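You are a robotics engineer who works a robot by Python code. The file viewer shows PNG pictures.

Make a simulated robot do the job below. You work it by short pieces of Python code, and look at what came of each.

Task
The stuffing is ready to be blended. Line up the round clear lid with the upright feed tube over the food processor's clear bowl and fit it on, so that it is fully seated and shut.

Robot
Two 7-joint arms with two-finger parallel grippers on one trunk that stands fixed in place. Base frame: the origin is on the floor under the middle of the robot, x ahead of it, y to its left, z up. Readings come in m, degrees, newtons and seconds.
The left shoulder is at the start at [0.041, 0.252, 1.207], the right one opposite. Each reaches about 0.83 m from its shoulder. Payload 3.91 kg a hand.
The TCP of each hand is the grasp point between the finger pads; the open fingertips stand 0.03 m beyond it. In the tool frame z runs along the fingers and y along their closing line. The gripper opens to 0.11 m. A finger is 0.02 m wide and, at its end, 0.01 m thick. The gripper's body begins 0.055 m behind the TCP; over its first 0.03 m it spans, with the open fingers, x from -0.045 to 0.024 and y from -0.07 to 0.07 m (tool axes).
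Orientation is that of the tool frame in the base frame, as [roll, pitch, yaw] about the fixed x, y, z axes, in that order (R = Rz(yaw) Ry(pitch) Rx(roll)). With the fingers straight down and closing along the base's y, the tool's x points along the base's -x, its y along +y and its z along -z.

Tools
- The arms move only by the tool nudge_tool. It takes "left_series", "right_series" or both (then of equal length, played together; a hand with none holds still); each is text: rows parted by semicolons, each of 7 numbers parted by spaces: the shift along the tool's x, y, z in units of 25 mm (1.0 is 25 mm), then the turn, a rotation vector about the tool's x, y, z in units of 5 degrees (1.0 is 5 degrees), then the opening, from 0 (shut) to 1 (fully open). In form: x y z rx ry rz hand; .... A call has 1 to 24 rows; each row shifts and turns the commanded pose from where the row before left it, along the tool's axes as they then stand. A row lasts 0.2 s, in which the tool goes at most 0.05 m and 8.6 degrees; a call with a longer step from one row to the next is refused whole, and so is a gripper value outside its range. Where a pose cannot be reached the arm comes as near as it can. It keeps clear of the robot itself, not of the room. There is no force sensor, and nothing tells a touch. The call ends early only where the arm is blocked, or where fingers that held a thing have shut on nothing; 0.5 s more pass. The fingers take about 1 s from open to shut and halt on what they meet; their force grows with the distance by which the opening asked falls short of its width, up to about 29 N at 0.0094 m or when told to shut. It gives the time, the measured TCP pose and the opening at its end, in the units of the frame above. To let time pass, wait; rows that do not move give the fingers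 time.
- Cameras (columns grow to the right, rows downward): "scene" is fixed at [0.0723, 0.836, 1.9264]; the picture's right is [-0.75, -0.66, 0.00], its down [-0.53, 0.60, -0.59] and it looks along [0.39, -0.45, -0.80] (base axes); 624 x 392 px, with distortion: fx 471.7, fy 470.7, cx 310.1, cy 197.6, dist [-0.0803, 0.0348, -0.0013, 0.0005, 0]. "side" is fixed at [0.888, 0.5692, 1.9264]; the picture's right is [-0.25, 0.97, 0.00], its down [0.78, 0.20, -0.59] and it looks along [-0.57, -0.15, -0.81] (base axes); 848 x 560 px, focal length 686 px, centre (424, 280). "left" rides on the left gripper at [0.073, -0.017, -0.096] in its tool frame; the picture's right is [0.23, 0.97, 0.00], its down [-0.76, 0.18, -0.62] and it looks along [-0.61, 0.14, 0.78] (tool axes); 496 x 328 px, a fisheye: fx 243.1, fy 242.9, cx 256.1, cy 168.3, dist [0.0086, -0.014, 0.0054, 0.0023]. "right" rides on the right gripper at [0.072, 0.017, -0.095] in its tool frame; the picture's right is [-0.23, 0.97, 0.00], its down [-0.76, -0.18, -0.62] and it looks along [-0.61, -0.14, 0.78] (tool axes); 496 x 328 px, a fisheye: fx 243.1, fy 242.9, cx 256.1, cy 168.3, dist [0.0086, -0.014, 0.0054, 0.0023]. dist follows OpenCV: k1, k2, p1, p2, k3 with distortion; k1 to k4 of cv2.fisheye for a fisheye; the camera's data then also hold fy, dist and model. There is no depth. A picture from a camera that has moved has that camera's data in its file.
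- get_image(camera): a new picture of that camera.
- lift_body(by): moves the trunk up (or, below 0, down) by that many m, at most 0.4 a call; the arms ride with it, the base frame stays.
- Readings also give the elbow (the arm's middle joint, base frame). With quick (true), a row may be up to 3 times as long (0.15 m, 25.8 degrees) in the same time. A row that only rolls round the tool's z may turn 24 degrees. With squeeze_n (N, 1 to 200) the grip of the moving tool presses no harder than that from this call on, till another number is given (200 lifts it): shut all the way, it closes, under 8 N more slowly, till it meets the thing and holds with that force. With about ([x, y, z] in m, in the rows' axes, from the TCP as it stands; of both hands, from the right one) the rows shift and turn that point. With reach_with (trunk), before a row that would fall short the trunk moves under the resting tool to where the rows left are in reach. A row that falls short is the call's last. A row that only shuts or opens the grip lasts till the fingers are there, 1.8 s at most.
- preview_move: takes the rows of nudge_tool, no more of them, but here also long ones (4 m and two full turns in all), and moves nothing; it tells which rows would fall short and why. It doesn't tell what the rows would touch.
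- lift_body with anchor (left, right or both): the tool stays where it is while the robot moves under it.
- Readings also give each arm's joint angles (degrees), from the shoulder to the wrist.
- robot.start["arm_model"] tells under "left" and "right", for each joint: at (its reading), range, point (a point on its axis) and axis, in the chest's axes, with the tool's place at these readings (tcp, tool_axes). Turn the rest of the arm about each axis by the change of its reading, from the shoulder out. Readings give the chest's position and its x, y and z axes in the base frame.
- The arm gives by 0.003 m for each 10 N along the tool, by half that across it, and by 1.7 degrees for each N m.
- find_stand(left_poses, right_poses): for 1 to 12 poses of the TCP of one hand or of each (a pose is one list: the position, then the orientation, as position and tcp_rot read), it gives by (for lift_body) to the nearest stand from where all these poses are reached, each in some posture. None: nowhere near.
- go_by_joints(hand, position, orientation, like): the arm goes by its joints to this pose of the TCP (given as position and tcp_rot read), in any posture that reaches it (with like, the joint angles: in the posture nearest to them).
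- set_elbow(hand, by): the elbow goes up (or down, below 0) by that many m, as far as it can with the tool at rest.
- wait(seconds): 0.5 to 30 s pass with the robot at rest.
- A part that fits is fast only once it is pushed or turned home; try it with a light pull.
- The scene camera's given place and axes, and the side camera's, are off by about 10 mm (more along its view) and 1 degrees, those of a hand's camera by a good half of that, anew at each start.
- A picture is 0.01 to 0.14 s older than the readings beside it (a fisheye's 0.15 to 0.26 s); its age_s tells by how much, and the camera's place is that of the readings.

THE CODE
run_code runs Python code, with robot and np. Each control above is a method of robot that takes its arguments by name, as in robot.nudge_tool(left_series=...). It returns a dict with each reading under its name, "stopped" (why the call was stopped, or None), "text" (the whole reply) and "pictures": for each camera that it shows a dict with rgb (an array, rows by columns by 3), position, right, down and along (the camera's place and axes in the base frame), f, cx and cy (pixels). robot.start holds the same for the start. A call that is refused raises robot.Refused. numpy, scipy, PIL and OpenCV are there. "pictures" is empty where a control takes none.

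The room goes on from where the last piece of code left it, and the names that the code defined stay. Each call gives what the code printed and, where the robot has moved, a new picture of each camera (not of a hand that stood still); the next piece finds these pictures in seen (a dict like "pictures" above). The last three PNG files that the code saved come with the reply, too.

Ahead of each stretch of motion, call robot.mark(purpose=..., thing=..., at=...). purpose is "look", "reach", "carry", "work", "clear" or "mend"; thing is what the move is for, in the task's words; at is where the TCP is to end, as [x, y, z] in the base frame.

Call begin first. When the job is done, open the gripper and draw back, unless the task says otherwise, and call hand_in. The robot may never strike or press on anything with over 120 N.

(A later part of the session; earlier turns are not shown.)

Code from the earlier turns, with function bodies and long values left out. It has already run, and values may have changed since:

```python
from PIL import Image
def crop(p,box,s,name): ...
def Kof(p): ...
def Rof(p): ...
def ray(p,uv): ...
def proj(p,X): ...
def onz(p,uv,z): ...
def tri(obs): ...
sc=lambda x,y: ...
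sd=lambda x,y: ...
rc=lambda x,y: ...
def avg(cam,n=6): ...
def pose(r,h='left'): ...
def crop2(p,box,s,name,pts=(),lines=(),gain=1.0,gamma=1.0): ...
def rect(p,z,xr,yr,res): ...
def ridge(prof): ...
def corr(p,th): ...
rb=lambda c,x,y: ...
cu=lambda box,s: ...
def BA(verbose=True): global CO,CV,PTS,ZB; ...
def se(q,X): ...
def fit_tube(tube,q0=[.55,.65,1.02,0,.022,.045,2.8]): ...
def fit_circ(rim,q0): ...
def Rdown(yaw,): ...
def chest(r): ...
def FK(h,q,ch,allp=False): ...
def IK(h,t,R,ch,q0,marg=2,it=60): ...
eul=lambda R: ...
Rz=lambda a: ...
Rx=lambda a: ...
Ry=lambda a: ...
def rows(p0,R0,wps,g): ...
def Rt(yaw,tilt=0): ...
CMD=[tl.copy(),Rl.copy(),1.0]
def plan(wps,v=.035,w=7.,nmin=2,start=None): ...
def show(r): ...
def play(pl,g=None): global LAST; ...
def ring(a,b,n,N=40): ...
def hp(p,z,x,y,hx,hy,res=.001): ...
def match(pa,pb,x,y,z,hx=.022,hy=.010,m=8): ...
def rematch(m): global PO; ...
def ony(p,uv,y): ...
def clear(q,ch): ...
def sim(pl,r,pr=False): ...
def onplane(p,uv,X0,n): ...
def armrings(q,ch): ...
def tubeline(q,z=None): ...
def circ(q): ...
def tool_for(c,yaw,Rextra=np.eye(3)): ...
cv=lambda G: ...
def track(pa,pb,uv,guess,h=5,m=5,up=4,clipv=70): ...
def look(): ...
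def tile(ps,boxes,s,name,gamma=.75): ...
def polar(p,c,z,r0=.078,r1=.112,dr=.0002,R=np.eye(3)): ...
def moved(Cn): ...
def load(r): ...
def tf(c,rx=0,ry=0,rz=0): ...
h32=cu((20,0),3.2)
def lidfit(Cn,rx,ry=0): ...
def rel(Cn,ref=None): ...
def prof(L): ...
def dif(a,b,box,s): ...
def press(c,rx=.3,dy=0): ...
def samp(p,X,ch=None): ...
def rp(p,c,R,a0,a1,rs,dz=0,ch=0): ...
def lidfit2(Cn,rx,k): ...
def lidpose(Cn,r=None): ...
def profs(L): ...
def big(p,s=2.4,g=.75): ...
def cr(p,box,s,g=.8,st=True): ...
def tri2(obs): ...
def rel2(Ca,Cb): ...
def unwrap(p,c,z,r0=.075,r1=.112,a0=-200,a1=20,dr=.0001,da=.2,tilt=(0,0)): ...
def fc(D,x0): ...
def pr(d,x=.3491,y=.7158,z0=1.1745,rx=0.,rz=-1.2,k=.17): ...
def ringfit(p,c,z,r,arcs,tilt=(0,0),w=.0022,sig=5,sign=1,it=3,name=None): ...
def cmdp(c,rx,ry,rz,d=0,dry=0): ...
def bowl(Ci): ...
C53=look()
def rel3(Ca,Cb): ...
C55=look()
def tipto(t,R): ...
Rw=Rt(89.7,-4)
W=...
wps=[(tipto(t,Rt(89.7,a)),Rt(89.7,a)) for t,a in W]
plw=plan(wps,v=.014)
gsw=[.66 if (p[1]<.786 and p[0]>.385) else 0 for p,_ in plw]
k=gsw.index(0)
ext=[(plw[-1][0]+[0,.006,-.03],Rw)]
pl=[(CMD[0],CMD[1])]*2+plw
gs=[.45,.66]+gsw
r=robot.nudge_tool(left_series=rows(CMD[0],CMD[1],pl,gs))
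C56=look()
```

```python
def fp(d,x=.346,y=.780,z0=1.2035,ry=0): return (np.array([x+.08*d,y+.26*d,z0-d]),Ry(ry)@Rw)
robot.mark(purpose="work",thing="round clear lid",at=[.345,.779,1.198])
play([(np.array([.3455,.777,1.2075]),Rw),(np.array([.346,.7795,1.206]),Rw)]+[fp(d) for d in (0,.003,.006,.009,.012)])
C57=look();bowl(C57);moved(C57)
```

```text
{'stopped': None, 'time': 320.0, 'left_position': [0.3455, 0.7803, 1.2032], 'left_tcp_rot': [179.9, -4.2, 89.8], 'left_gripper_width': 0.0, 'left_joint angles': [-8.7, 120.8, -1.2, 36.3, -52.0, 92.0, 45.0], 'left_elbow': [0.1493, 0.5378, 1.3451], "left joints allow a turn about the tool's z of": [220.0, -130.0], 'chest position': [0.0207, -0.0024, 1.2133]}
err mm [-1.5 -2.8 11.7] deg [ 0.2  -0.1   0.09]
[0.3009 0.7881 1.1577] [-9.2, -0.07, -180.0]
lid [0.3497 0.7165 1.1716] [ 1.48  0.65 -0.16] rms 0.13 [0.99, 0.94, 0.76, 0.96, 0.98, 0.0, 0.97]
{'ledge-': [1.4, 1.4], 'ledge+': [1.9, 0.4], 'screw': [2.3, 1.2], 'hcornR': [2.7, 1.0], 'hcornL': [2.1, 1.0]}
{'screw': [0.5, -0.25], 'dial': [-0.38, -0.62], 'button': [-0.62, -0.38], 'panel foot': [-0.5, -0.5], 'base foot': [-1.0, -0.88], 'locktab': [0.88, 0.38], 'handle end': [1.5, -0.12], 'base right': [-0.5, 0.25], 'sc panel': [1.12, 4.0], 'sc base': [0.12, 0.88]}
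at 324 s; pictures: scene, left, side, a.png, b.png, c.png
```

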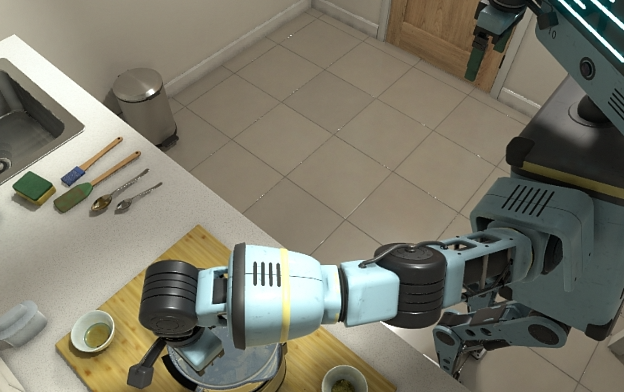

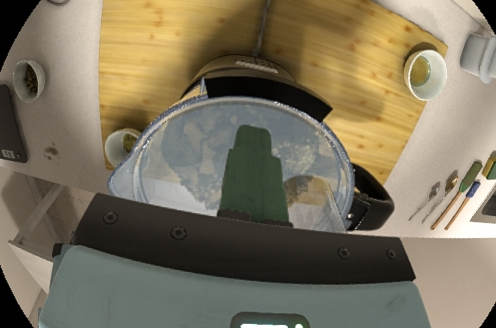

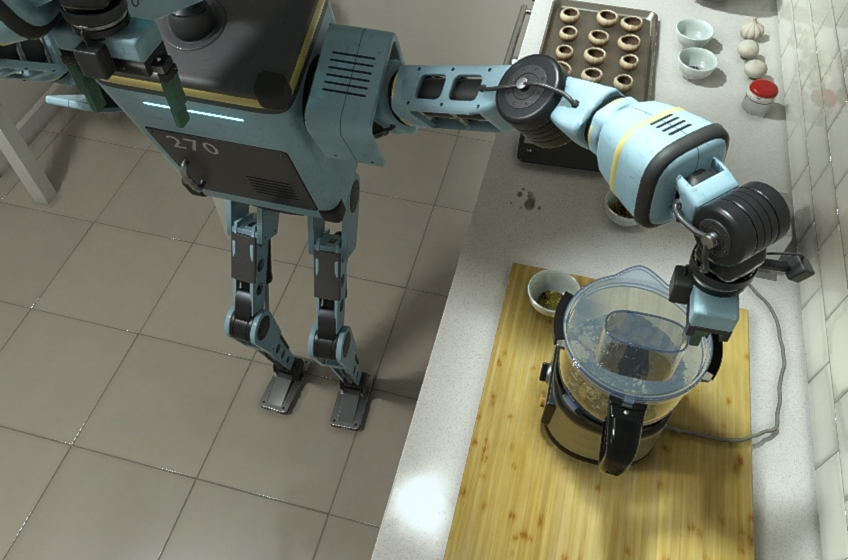

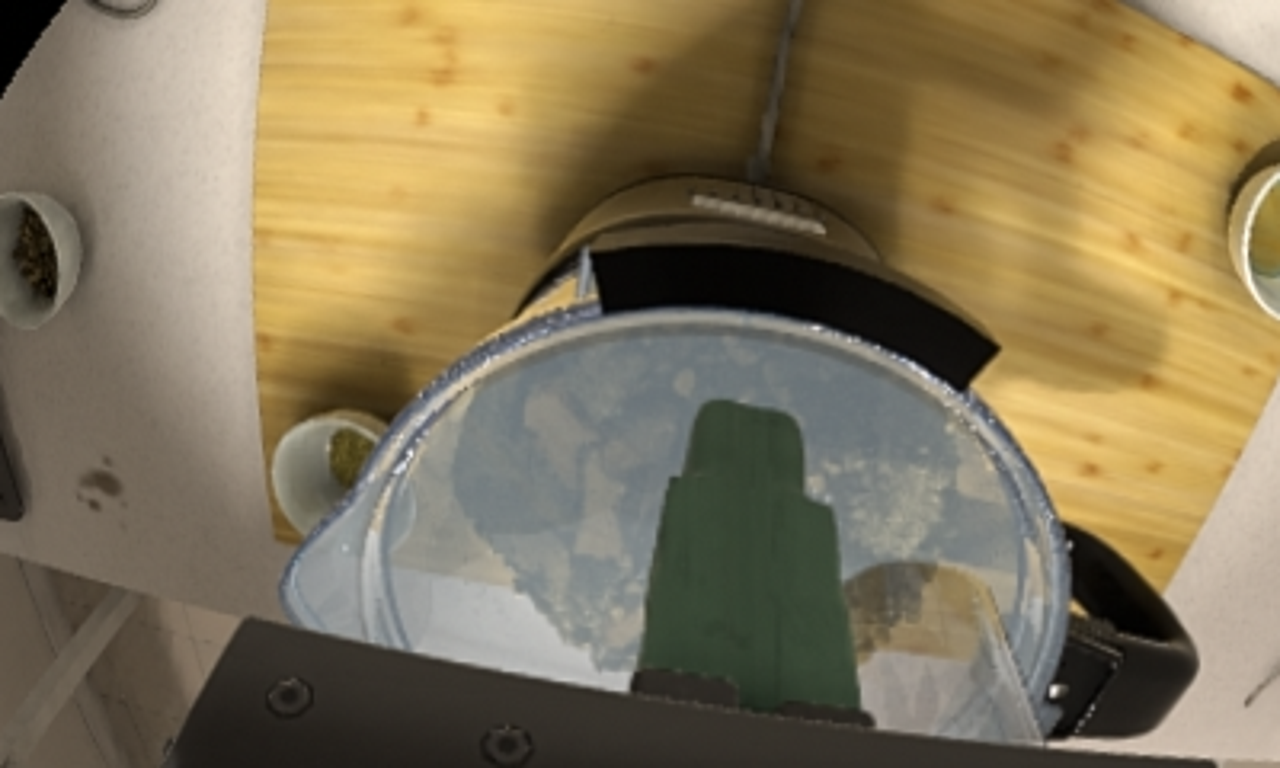

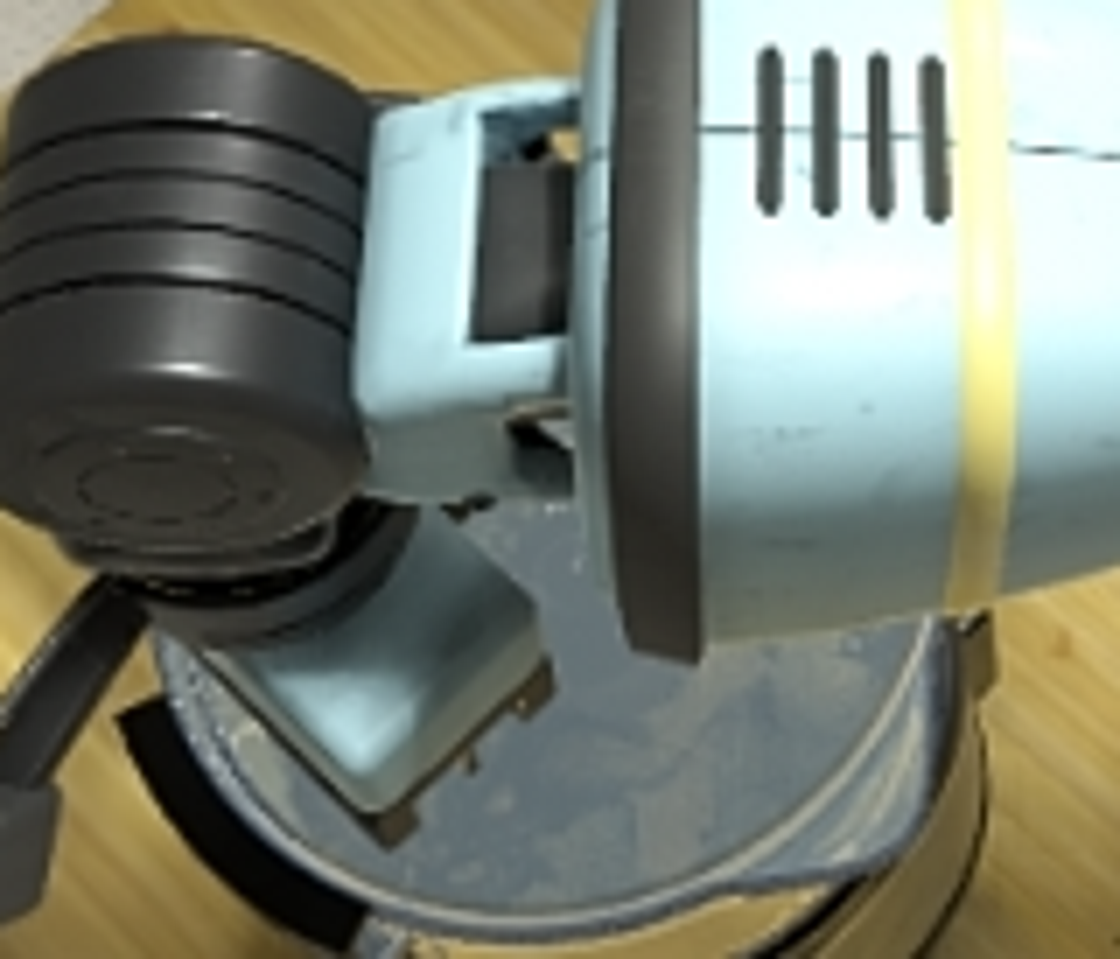

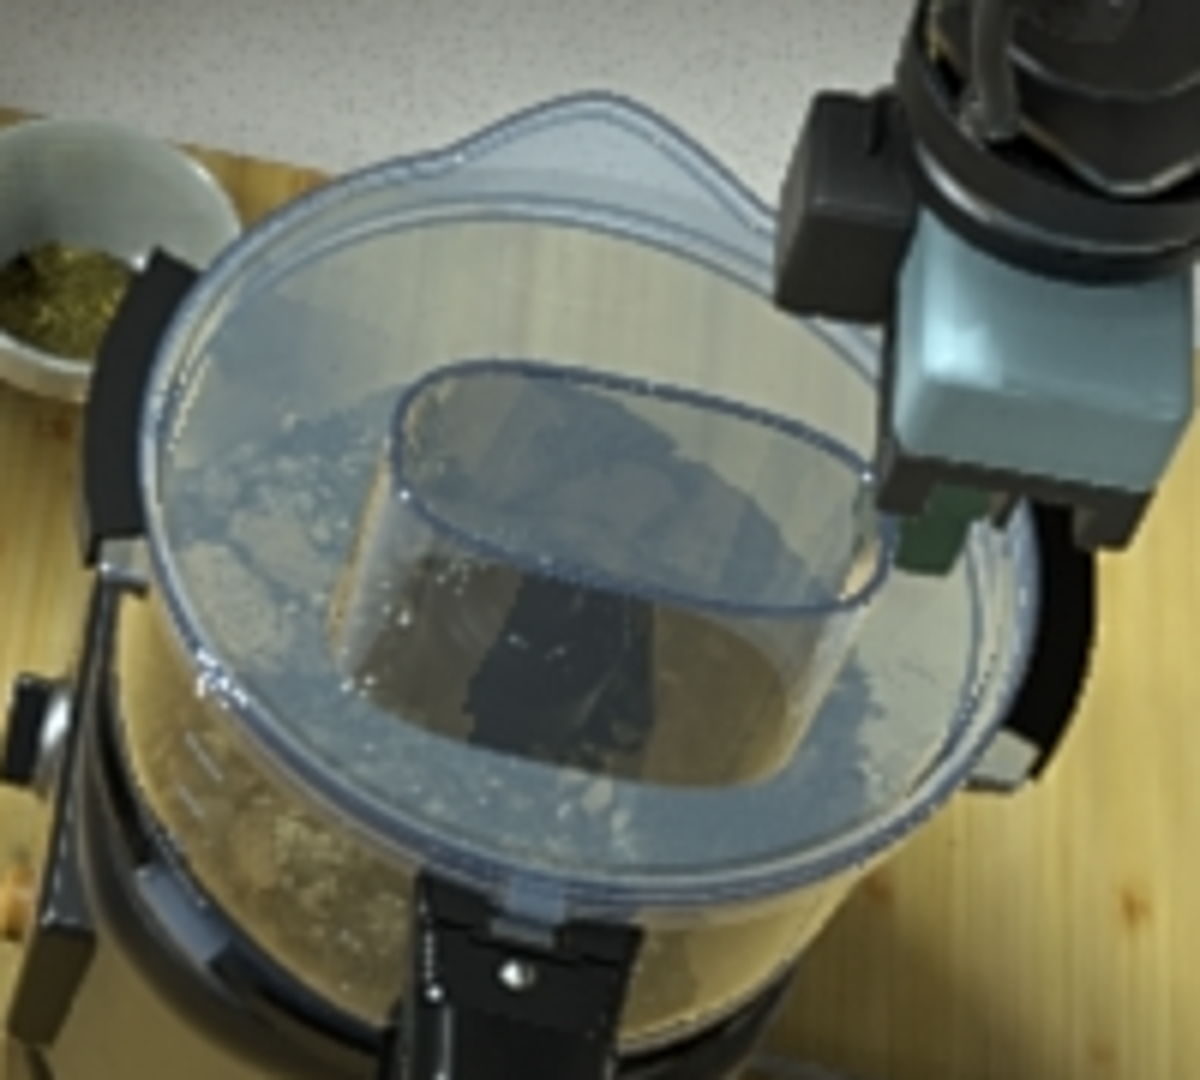

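```python
play([fp(d) for d in (.0135,.015,.0163,.0175,.0187)])
C58=look();bowl(C58);moved(C58)
def rel4(Ca,Cb):
    o={}
    for n,u in{'clipR':h32(998,348),'clipL':h32(593,252),'lidtip':h32(283,595),'tubefoot':h32(900,563),'screw':h32(1057,690),'stuff':h32(545,420),'stuff2':h32(683,378),'stuff3':h32(880,500),'board':h32(440,70)}.items():
        o[n]=(track(Ca['left'],Cb['left'],u,u,h=9,m=6,up=12,clipv=255)[0]-u).round(2).tolist()
    print(o)
rel4(C57,C58)
```

```text
{'stopped': None, 'time': 329.1, 'left_position': [0.3457, 0.7802, 1.2029], 'left_tcp_rot': [179.7, -4.4, 89.7], 'left_gripper_width': 0.0, 'left_joint angles': [-9.0, 120.8, -1.1, 36.2, -52.0, 91.8, 44.9], 'left_elbow': [0.1479, 0.5365, 1.343], "left joints allow a turn about the tool's z of": [220.0, -130.0], 'chest position': [0.0201, -0.0023, 1.2132]}
err mm [-1.8 -4.7 18.1] deg [ 0.4  -0.3  -0.02]
[0.3013 0.7883 1.1573] [-9.4, 0.13, 179.89]
lid [0.3499 0.7164 1.1711] [ 1.78  0.81 -0.23] rms 0.1 [0.99, 0.93, 0.76, 0.97, 0.97, 0.0, 0.97]
{'ledge-': [1.3, 1.3], 'ledge+': [1.6, 0.5], 'screw': [2.2, 1.2], 'hcornR': [2.5, 1.0], 'hcornL': [2.1, 1.3]}
{'screw': [0.38, -0.25], 'dial': [-0.25, -0.75], 'button': [-0.5, -0.38], 'panel foot': [-0.5, -0.5], 'base foot': [-1.0, -0.88], 'locktab': [0.62, 0.12], 'handle end': [1.12, -0.12], 'base right': [-0.25, -0.25], 'sc panel': [1.0, 4.0], 'sc base': [0.12, 0.88]}
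{'clipR': [0.0, 0.08], 'clipL': [-0.17, 0.08], 'lidtip': [0.0, 0.08], 'tubefoot': [-0.17, -0.17], 'screw': [-0.08, 0.0], 'stuff': [-0.25, 0.17], 'stuff2': [-0.08, 0.08], 'stuff3': [0.08, -0.08], 'board': [-0.67, 0.58]}
at 333 s; pictures: scene, side, a.png, b.png, c.png
```

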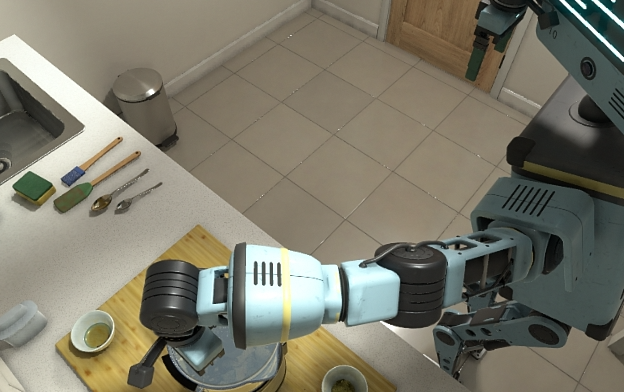

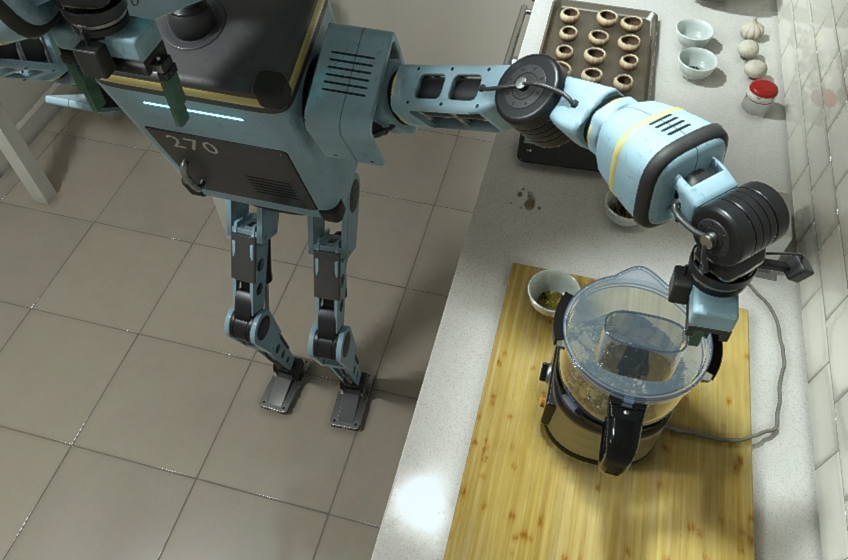

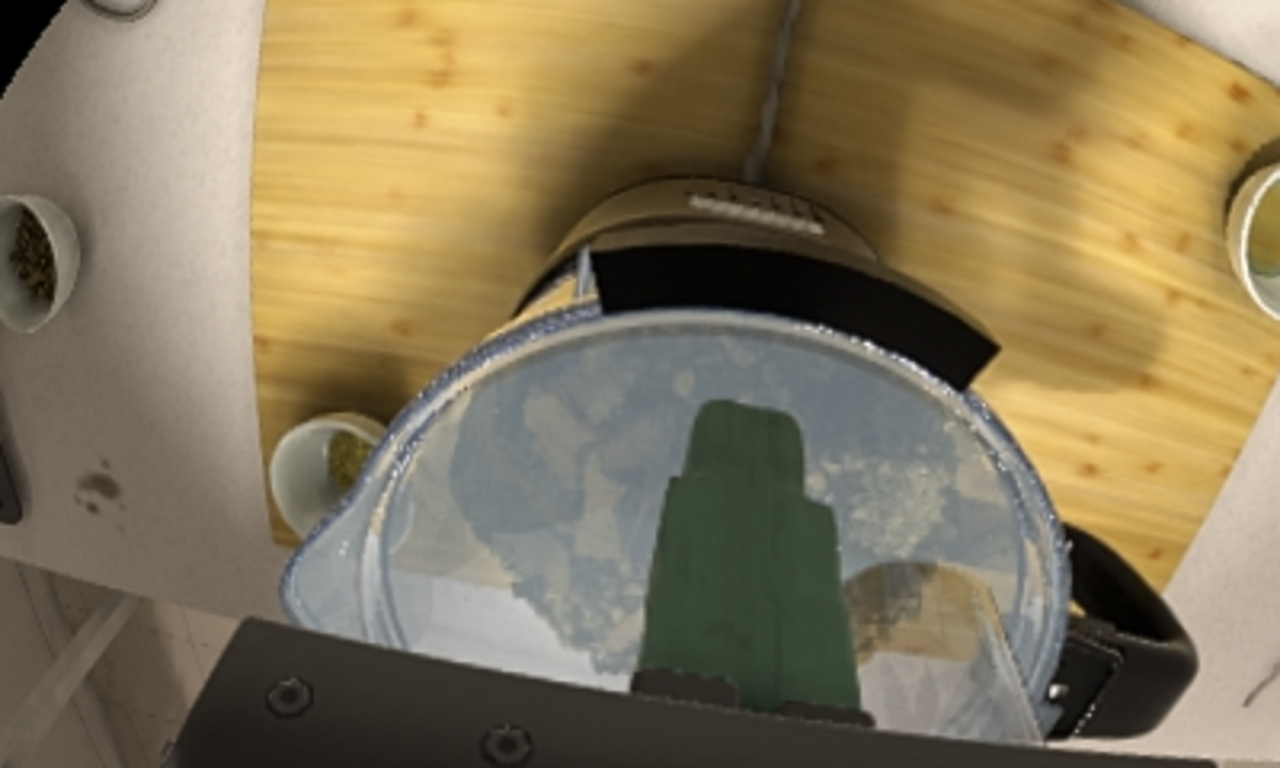

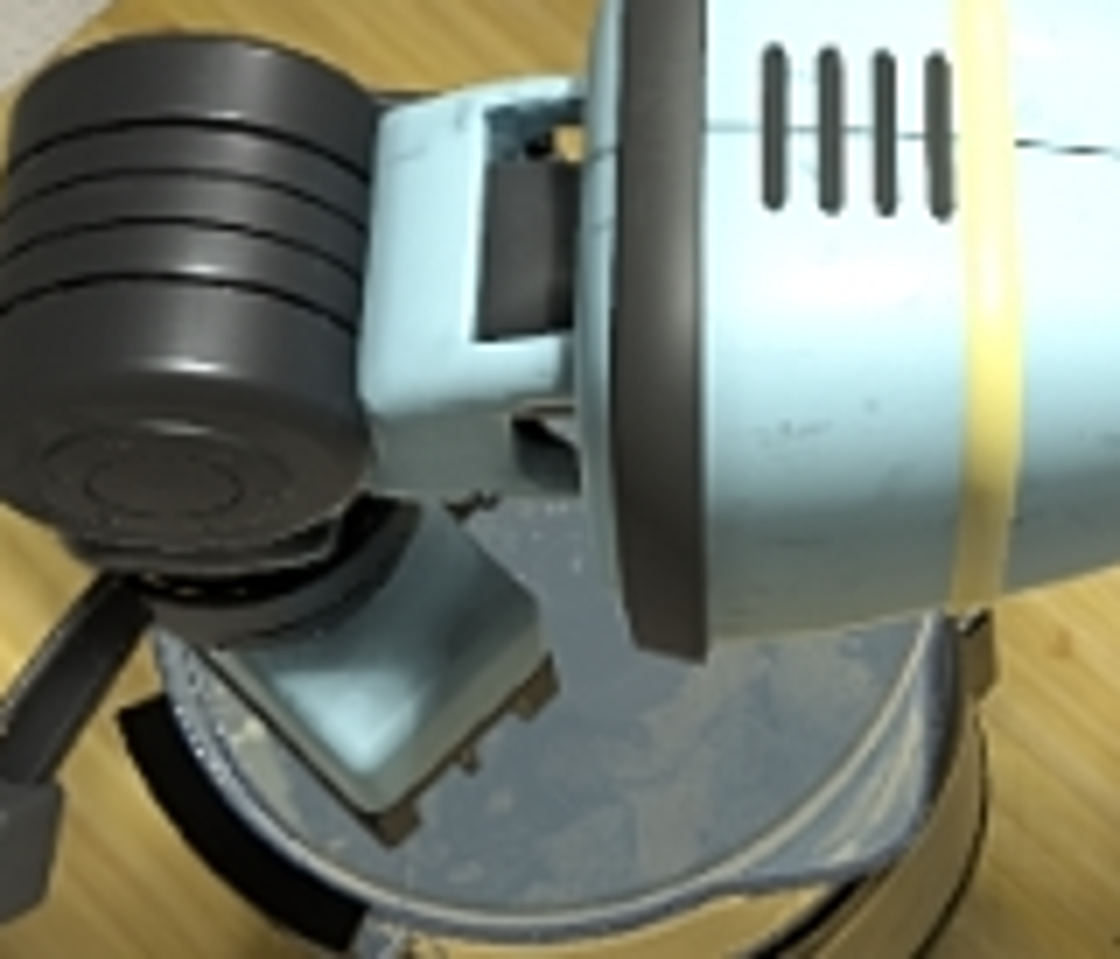

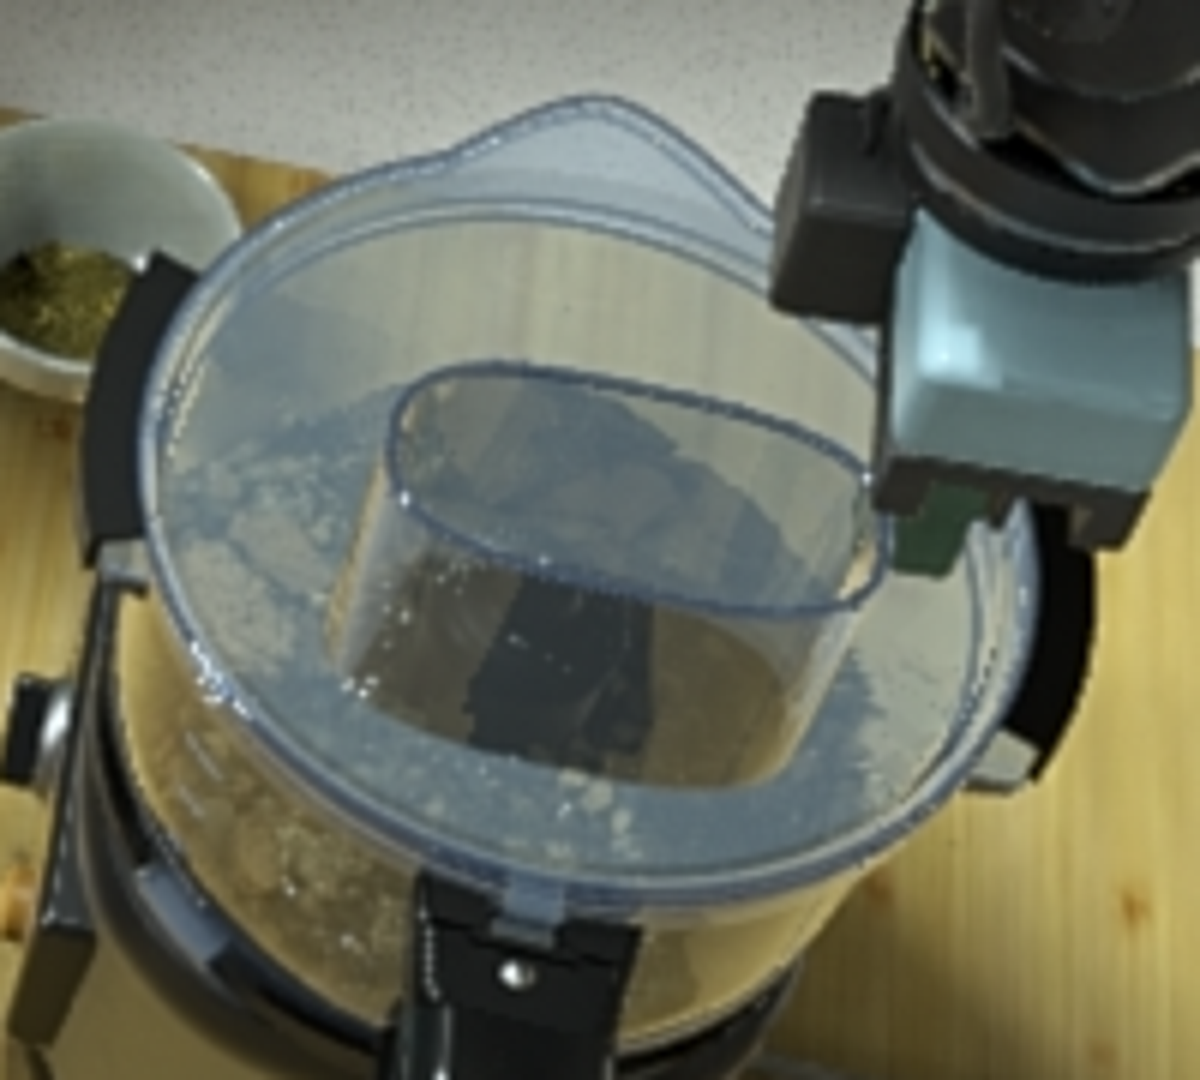

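```python
play([fp(d) for d in (.0197,.0207,.0216,.0224,.0232)])
C59=look();bowl(C59);rel4(C57,C59)
```

```text
{'stopped': None, 'time': 338.3, 'left_position': [0.3459, 0.7801, 1.2028], 'left_tcp_rot': [179.6, -4.5, 89.7], 'left_gripper_width': 0.0, 'left_joint angles': [-9.5, 120.8, -0.9, 35.7, -51.8, 91.7, 44.6], 'left_elbow': [0.1499, 0.5355, 1.3442], "left joints allow a turn about the tool's z of": [220.0, -130.0], 'chest position': [0.0194, -0.0029, 1.2126]}
err mm [-2.  -5.9 22.5] deg [ 0.5  -0.4  -0.03]
[0.3016 0.7883 1.1571] [-9.5, 0.23, 179.88]
lid [0.35   0.7164 1.1709] [ 1.82  0.69 -0.42] rms 0.08 [0.99, 0.94, 0.77, 0.96, 0.97, 0.0, 0.97]
{'ledge-': [1.3, 1.3], 'ledge+': [1.4, 0.7], 'screw': [2.1, 1.3], 'hcornR': [2.2, 1.1], 'hcornL': [2.0, 1.2]}
{'clipR': [0.0, 0.08], 'clipL': [-0.17, 0.0], 'lidtip': [-0.67, 0.08], 'tubefoot': [-0.33, -0.08], 'screw': [-0.17, -0.08], 'stuff': [-0.83, 0.67], 'stuff2': [-0.67, 0.33], 'stuff3': [-0.17, -0.17], 'board': [-1.42, 0.83]}
at 342 s; pictures: scene, side, a.png, b.png, c.png
```

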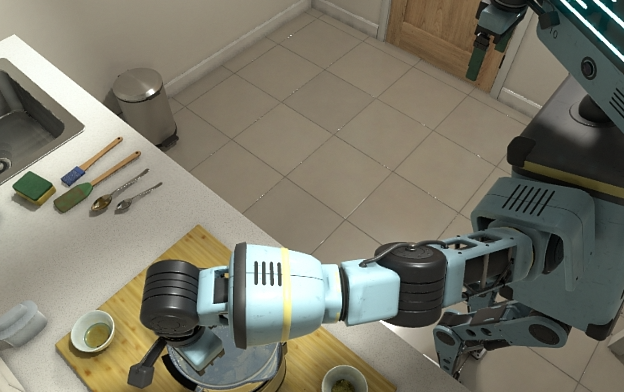

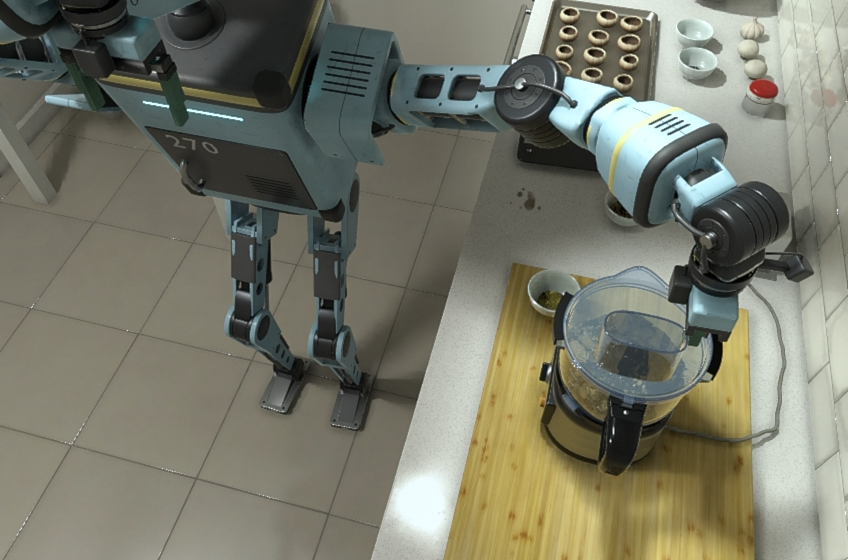

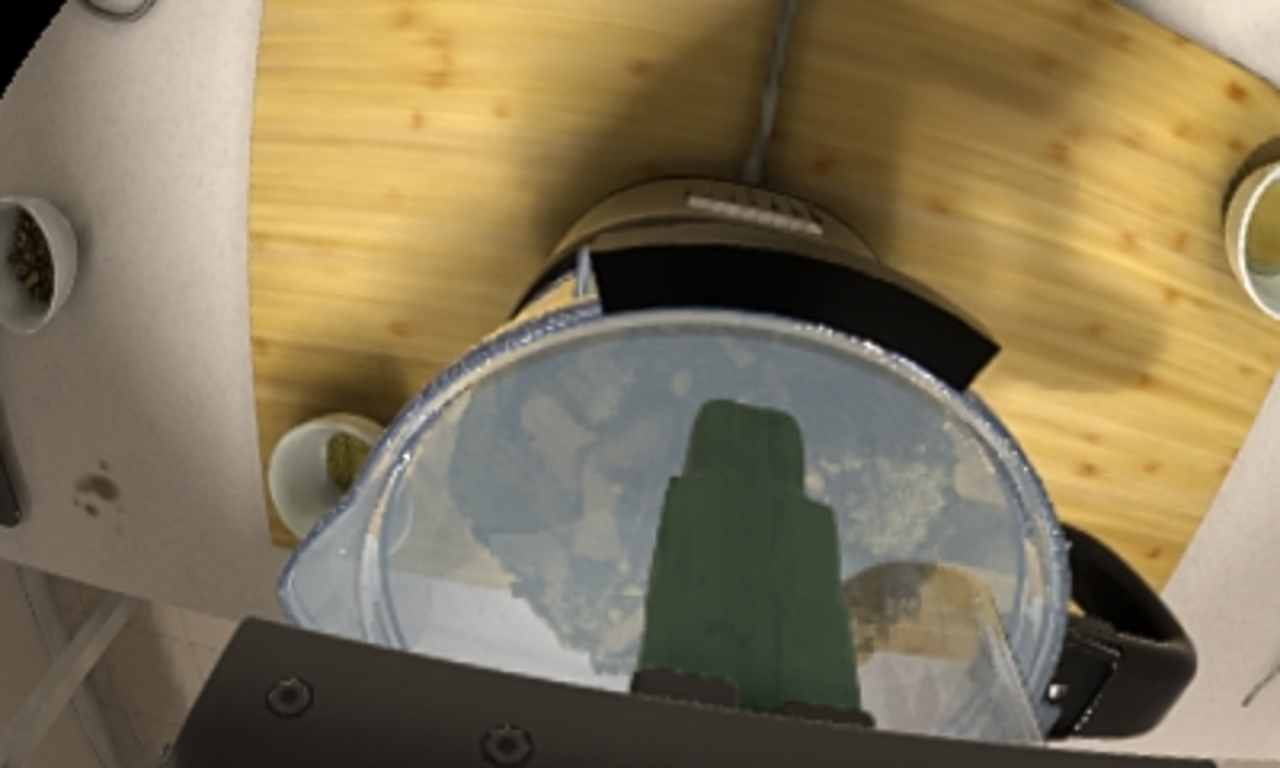

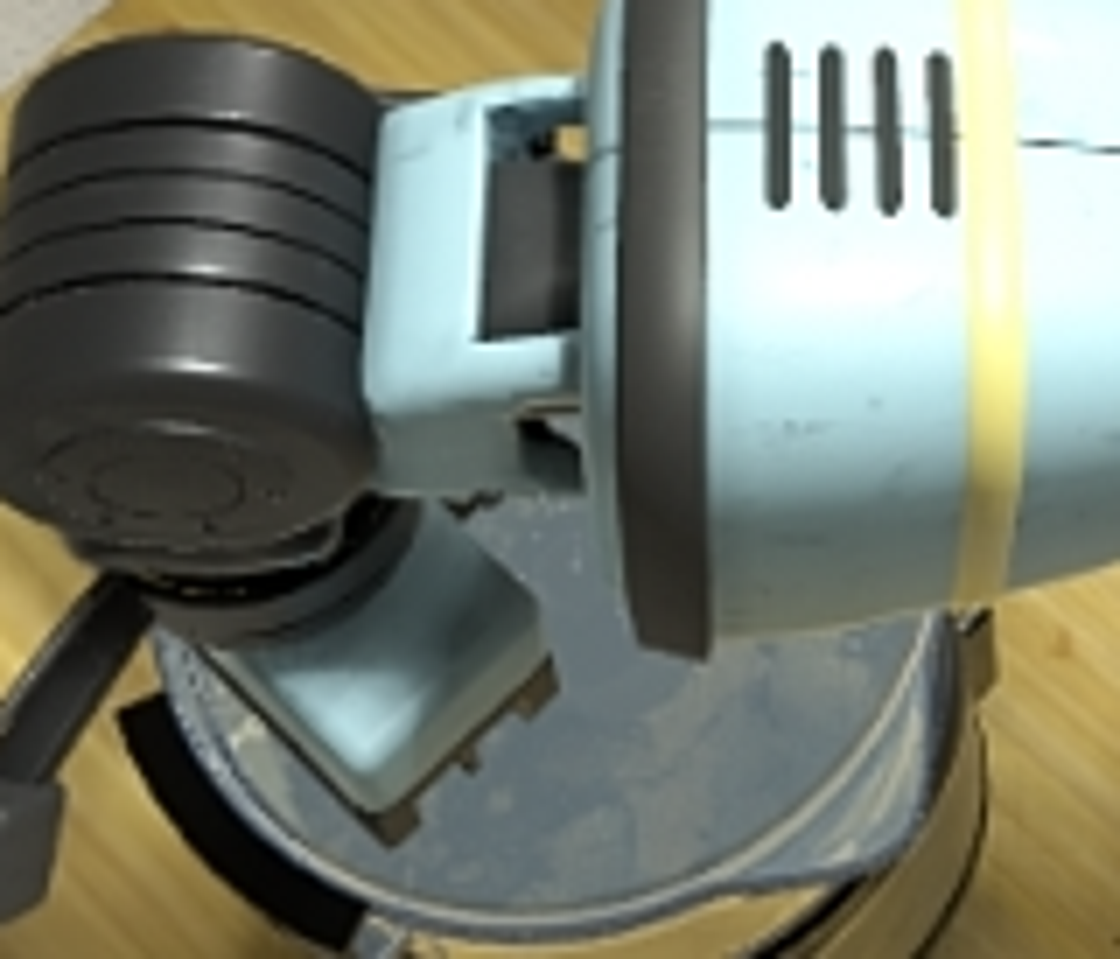

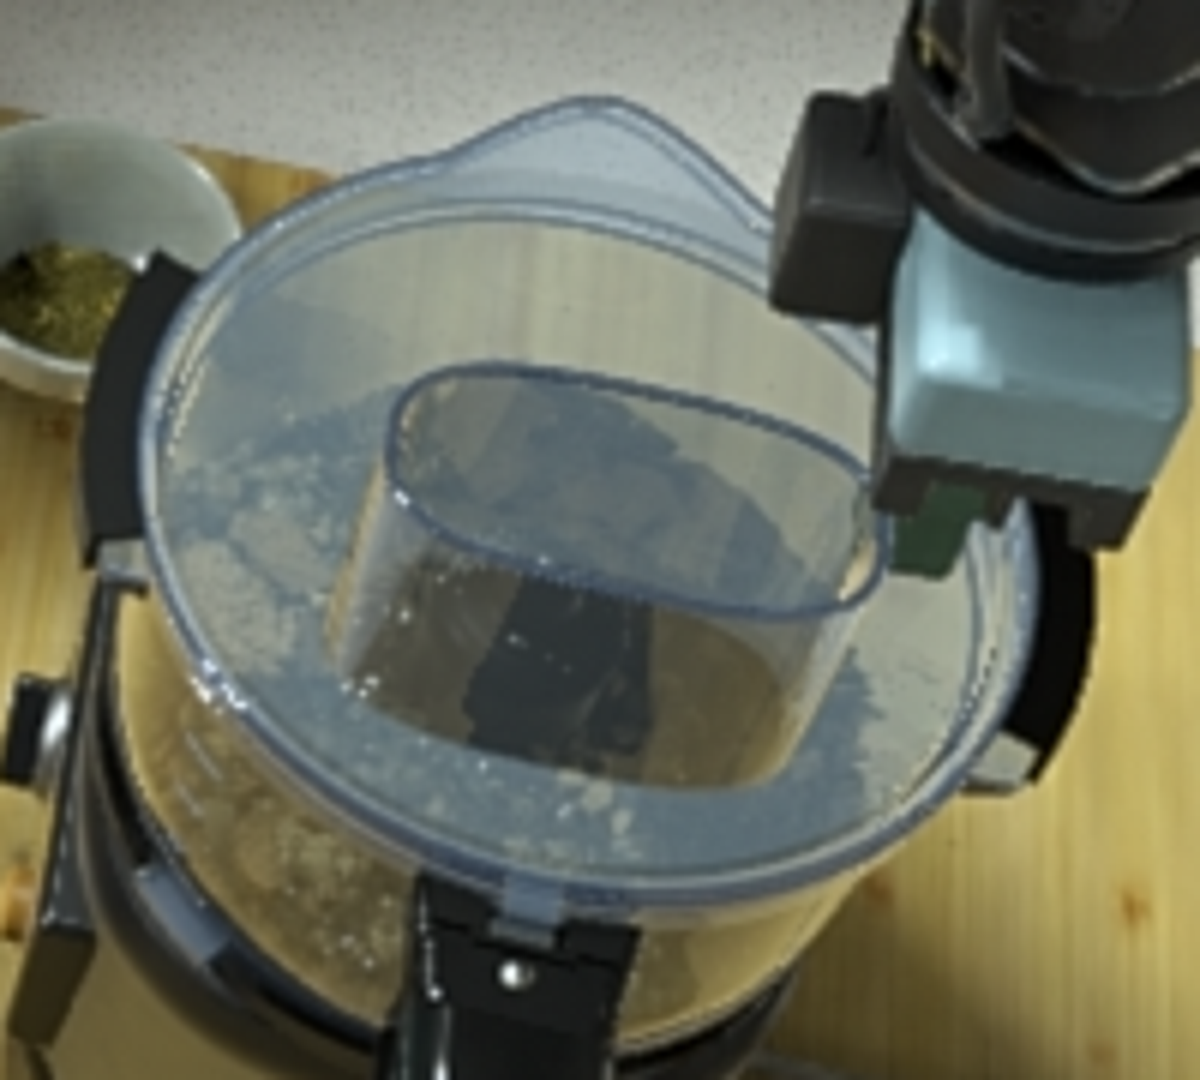

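```python
robot.mark(purpose="work",thing="round clear lid",at=[.319,.774,1.206])
pl=[fp(d) for d in (.019,.013,.007)]+[(np.array(p),Rw) for p in [(.346,.7795,1.2025),(.345,.7785,1.208),(.336,.777,1.211),(.325,.775,1.210),(.320,.7745,1.2075)]]
play(pl)
C60=look();bowl(C60)
```

```text
{'stopped': None, 'time': 344.8, 'left_position': [0.3201, 0.7751, 1.2081], 'left_tcp_rot': [-180.0, -4.1, 89.8], 'left_gripper_width': 0.0, 'left_joint angles': [6.4, 119.6, -9.4, 47.3, -57.0, 91.5, 49.0], 'left_elbow': [0.1038, 0.5457, 1.36], "left joints allow a turn about the tool's z of": [220.0, -130.0], 'chest position': [0.0215, -0.0003, 1.212]}
err mm [0.1 0.6 0.6] deg [ 0.1 -0.   0.1]
[0.2755 0.7828 1.1627] [-9.1, -0.17, -179.99]
lid [0.3504 0.7161 1.1719] [ 1.37  0.52 -0.26] rms 0.09 [0.99, 0.93, 0.97, 0.98, 0.56, 0.0, 0.97]
{'ledge-': [1.3, 1.2], 'ledge+': [0.6, 0.9], 'screw': [2.0, 1.2], 'hcornR': [2.3, 1.1], 'hcornL': [2.0, 1.1]}
at 345 s; pictures: scene, right, left, side, a.png, b.png, c.png
```

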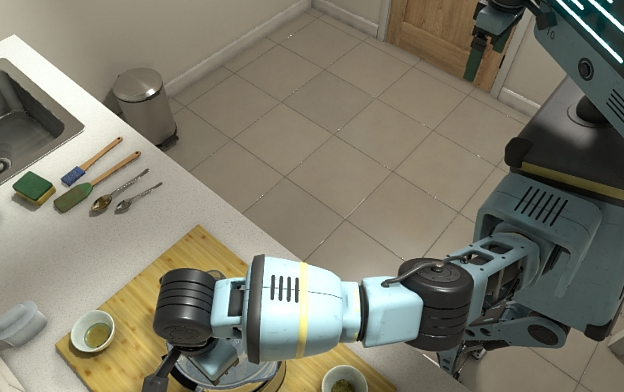

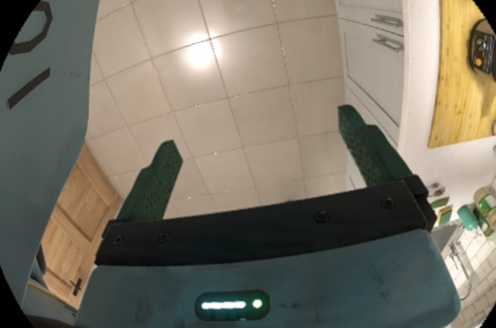

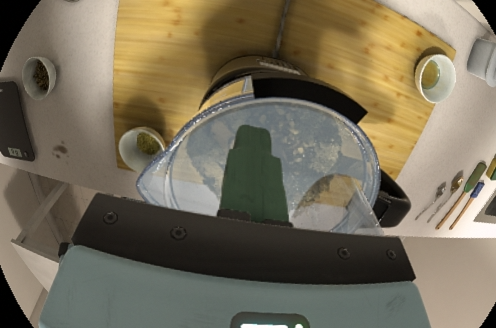

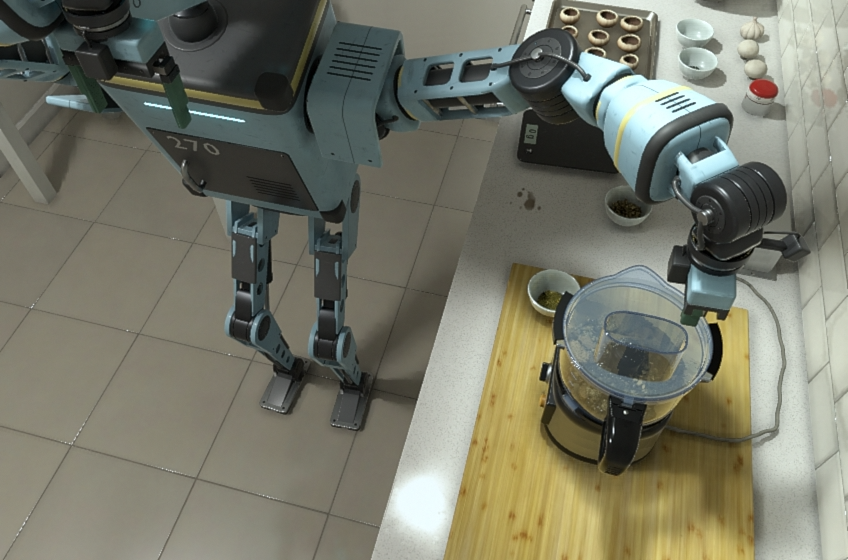

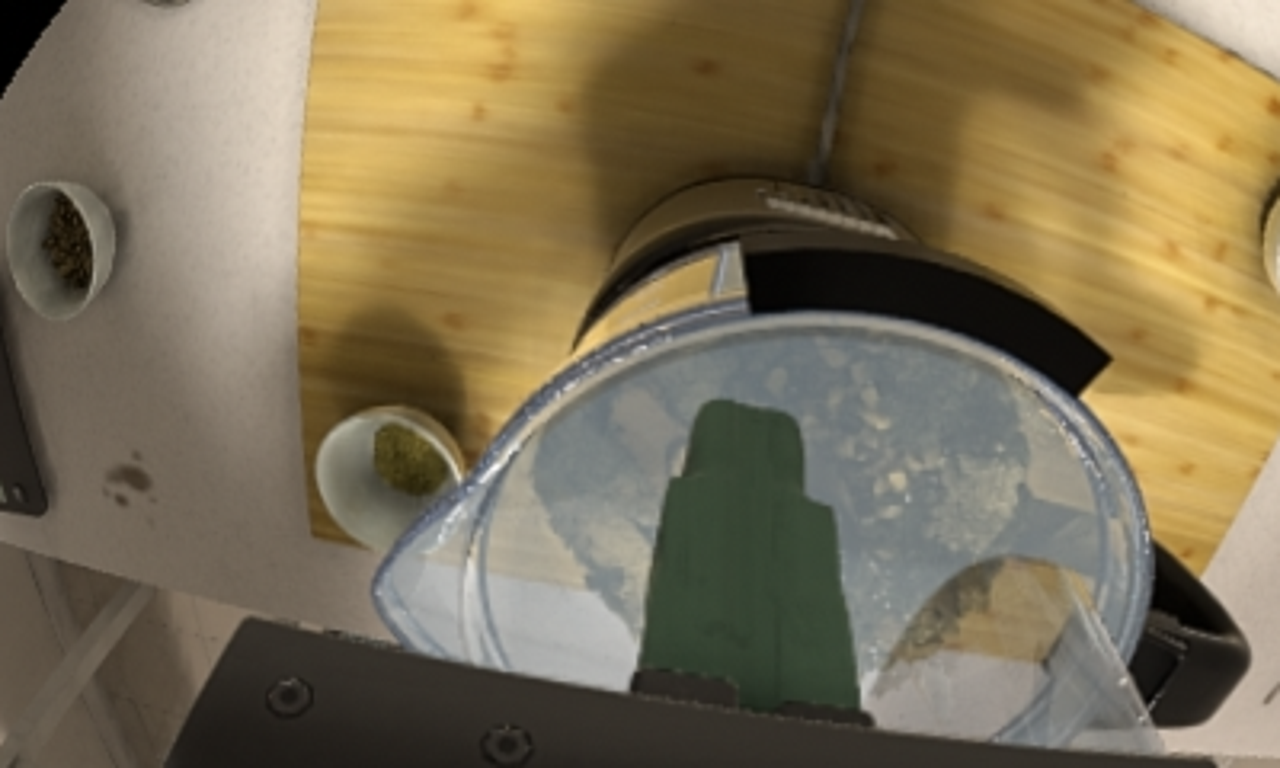

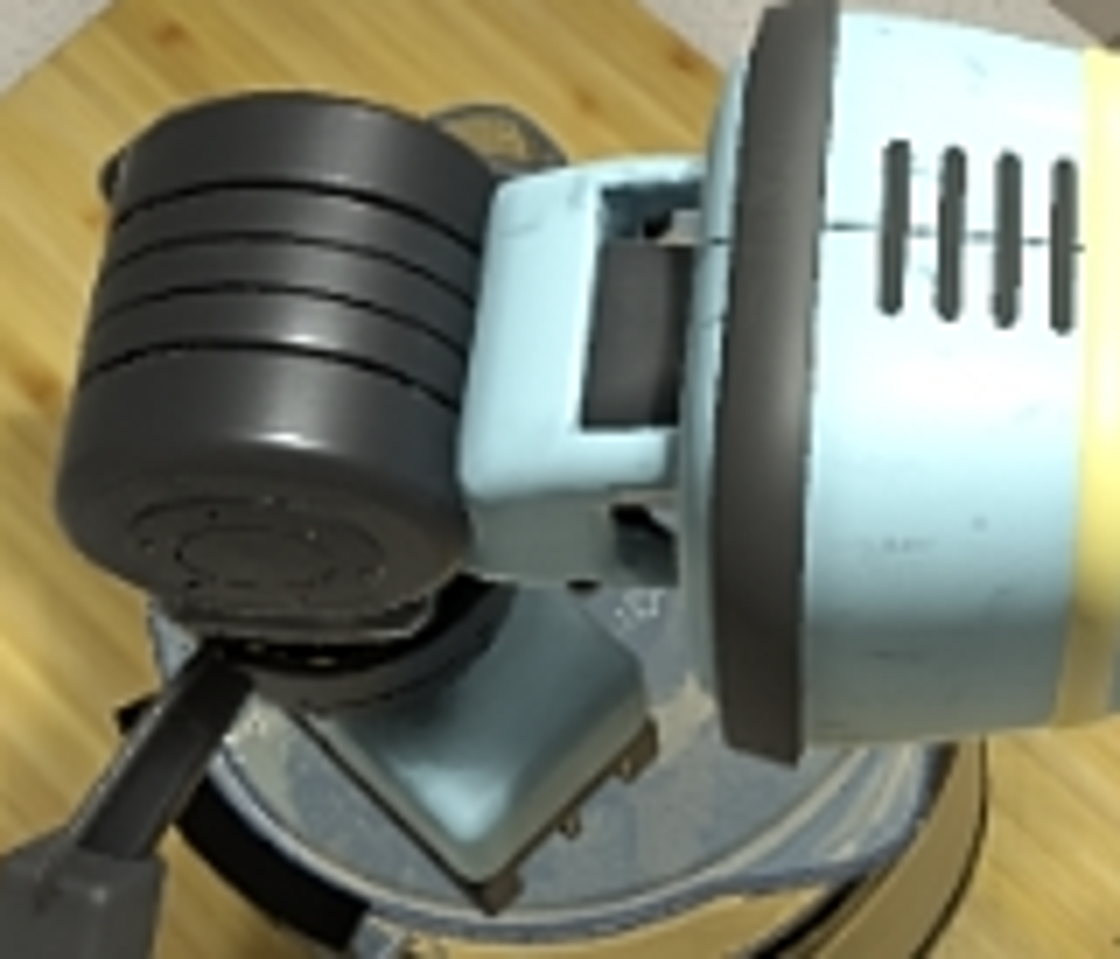

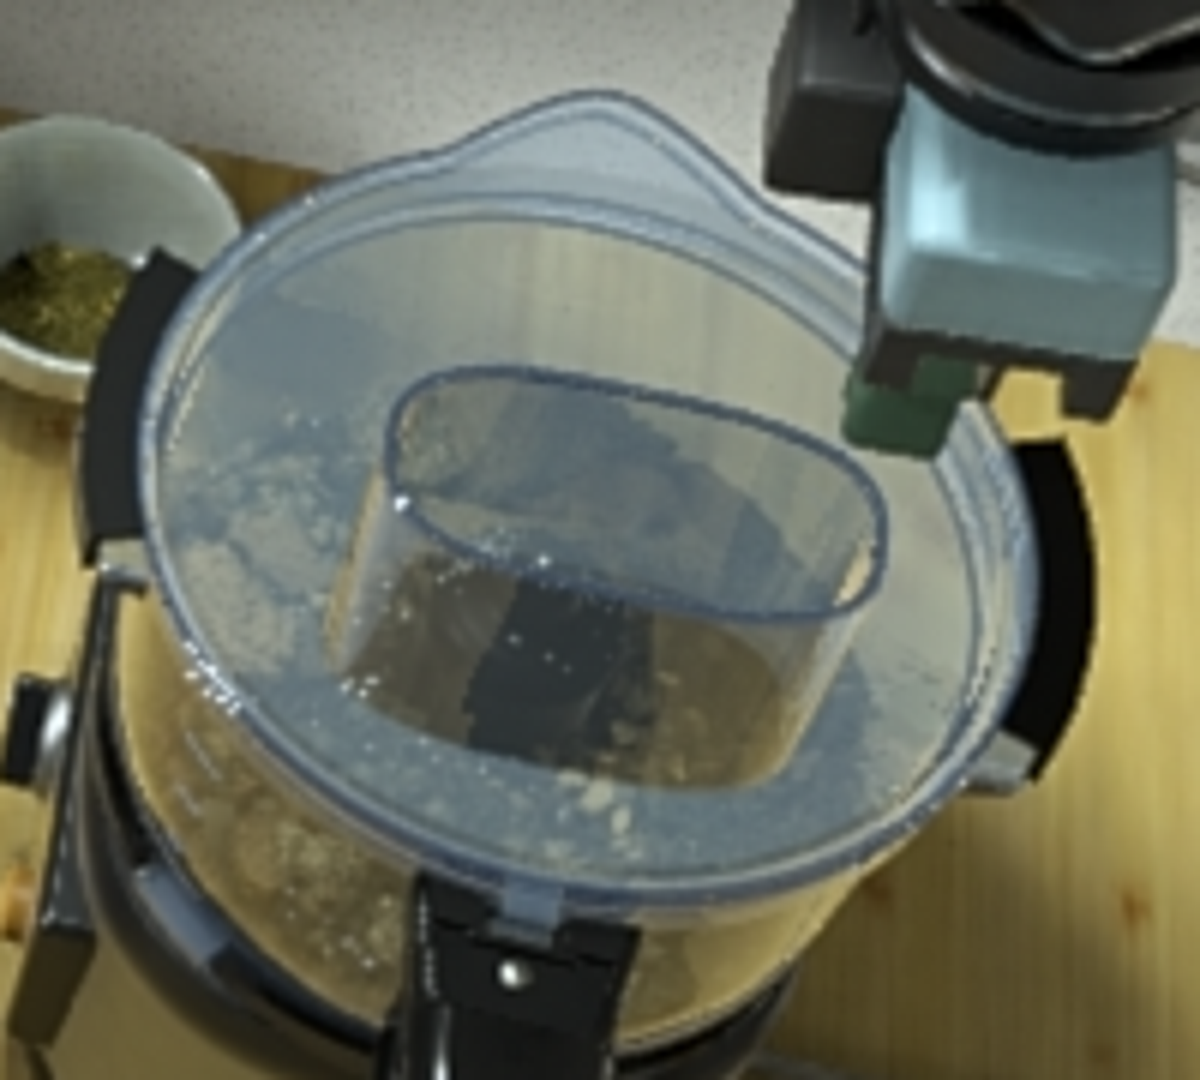

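```python
H60=cv({'left':dict(avg('left',8),cam='left')})['left']
play([fp(d,x=.3205,y=.7755) for d in (-.002,.001,.004,.007,.010,.013)])
C61=look();bowl(C61)
H61=cv({'left':dict(avg('left',8),cam='left')})['left']
Image.fromarray(np.vstack([cr(H,(225,60,385,135),8,g=.55) for H in (H60,H61)])).save('b.png')
```

```text
{'stopped': None, 'time': 347.0, 'left_position': [0.3199, 0.7756, 1.2025], 'left_tcp_rot': [179.9, -4.3, 89.7], 'left_gripper_width': 0.0, 'left_joint angles': [5.3, 119.1, -9.0, 46.8, -56.8, 90.8, 48.6], 'left_elbow': [0.1044, 0.546, 1.3508], "left joints allow a turn about the tool's z of": [220.0, -130.0], 'chest position': [0.0202, -0.0022, 1.2136]}
err mm [-1.6 -3.3 12. ] deg [ 0.3  -0.1  -0.01]
[0.2754 0.7836 1.157 ] [-9.3, -0.07, 179.9]
lid [0.3502 0.7162 1.1717] [ 1.46 -0.85 -0.36] rms 0.11 [0.99, 0.94, 0.98, 0.98, 0.71, 0.24, 0.97]
{'ledge-': [1.4, 1.2], 'ledge+': [1.4, 1.0], 'screw': [2.0, 1.3], 'hcornR': [2.4, 1.1], 'hcornL': [1.9, 1.2]}
at 355 s; pictures: scene, left, side, a.png, c.png, b.png
```

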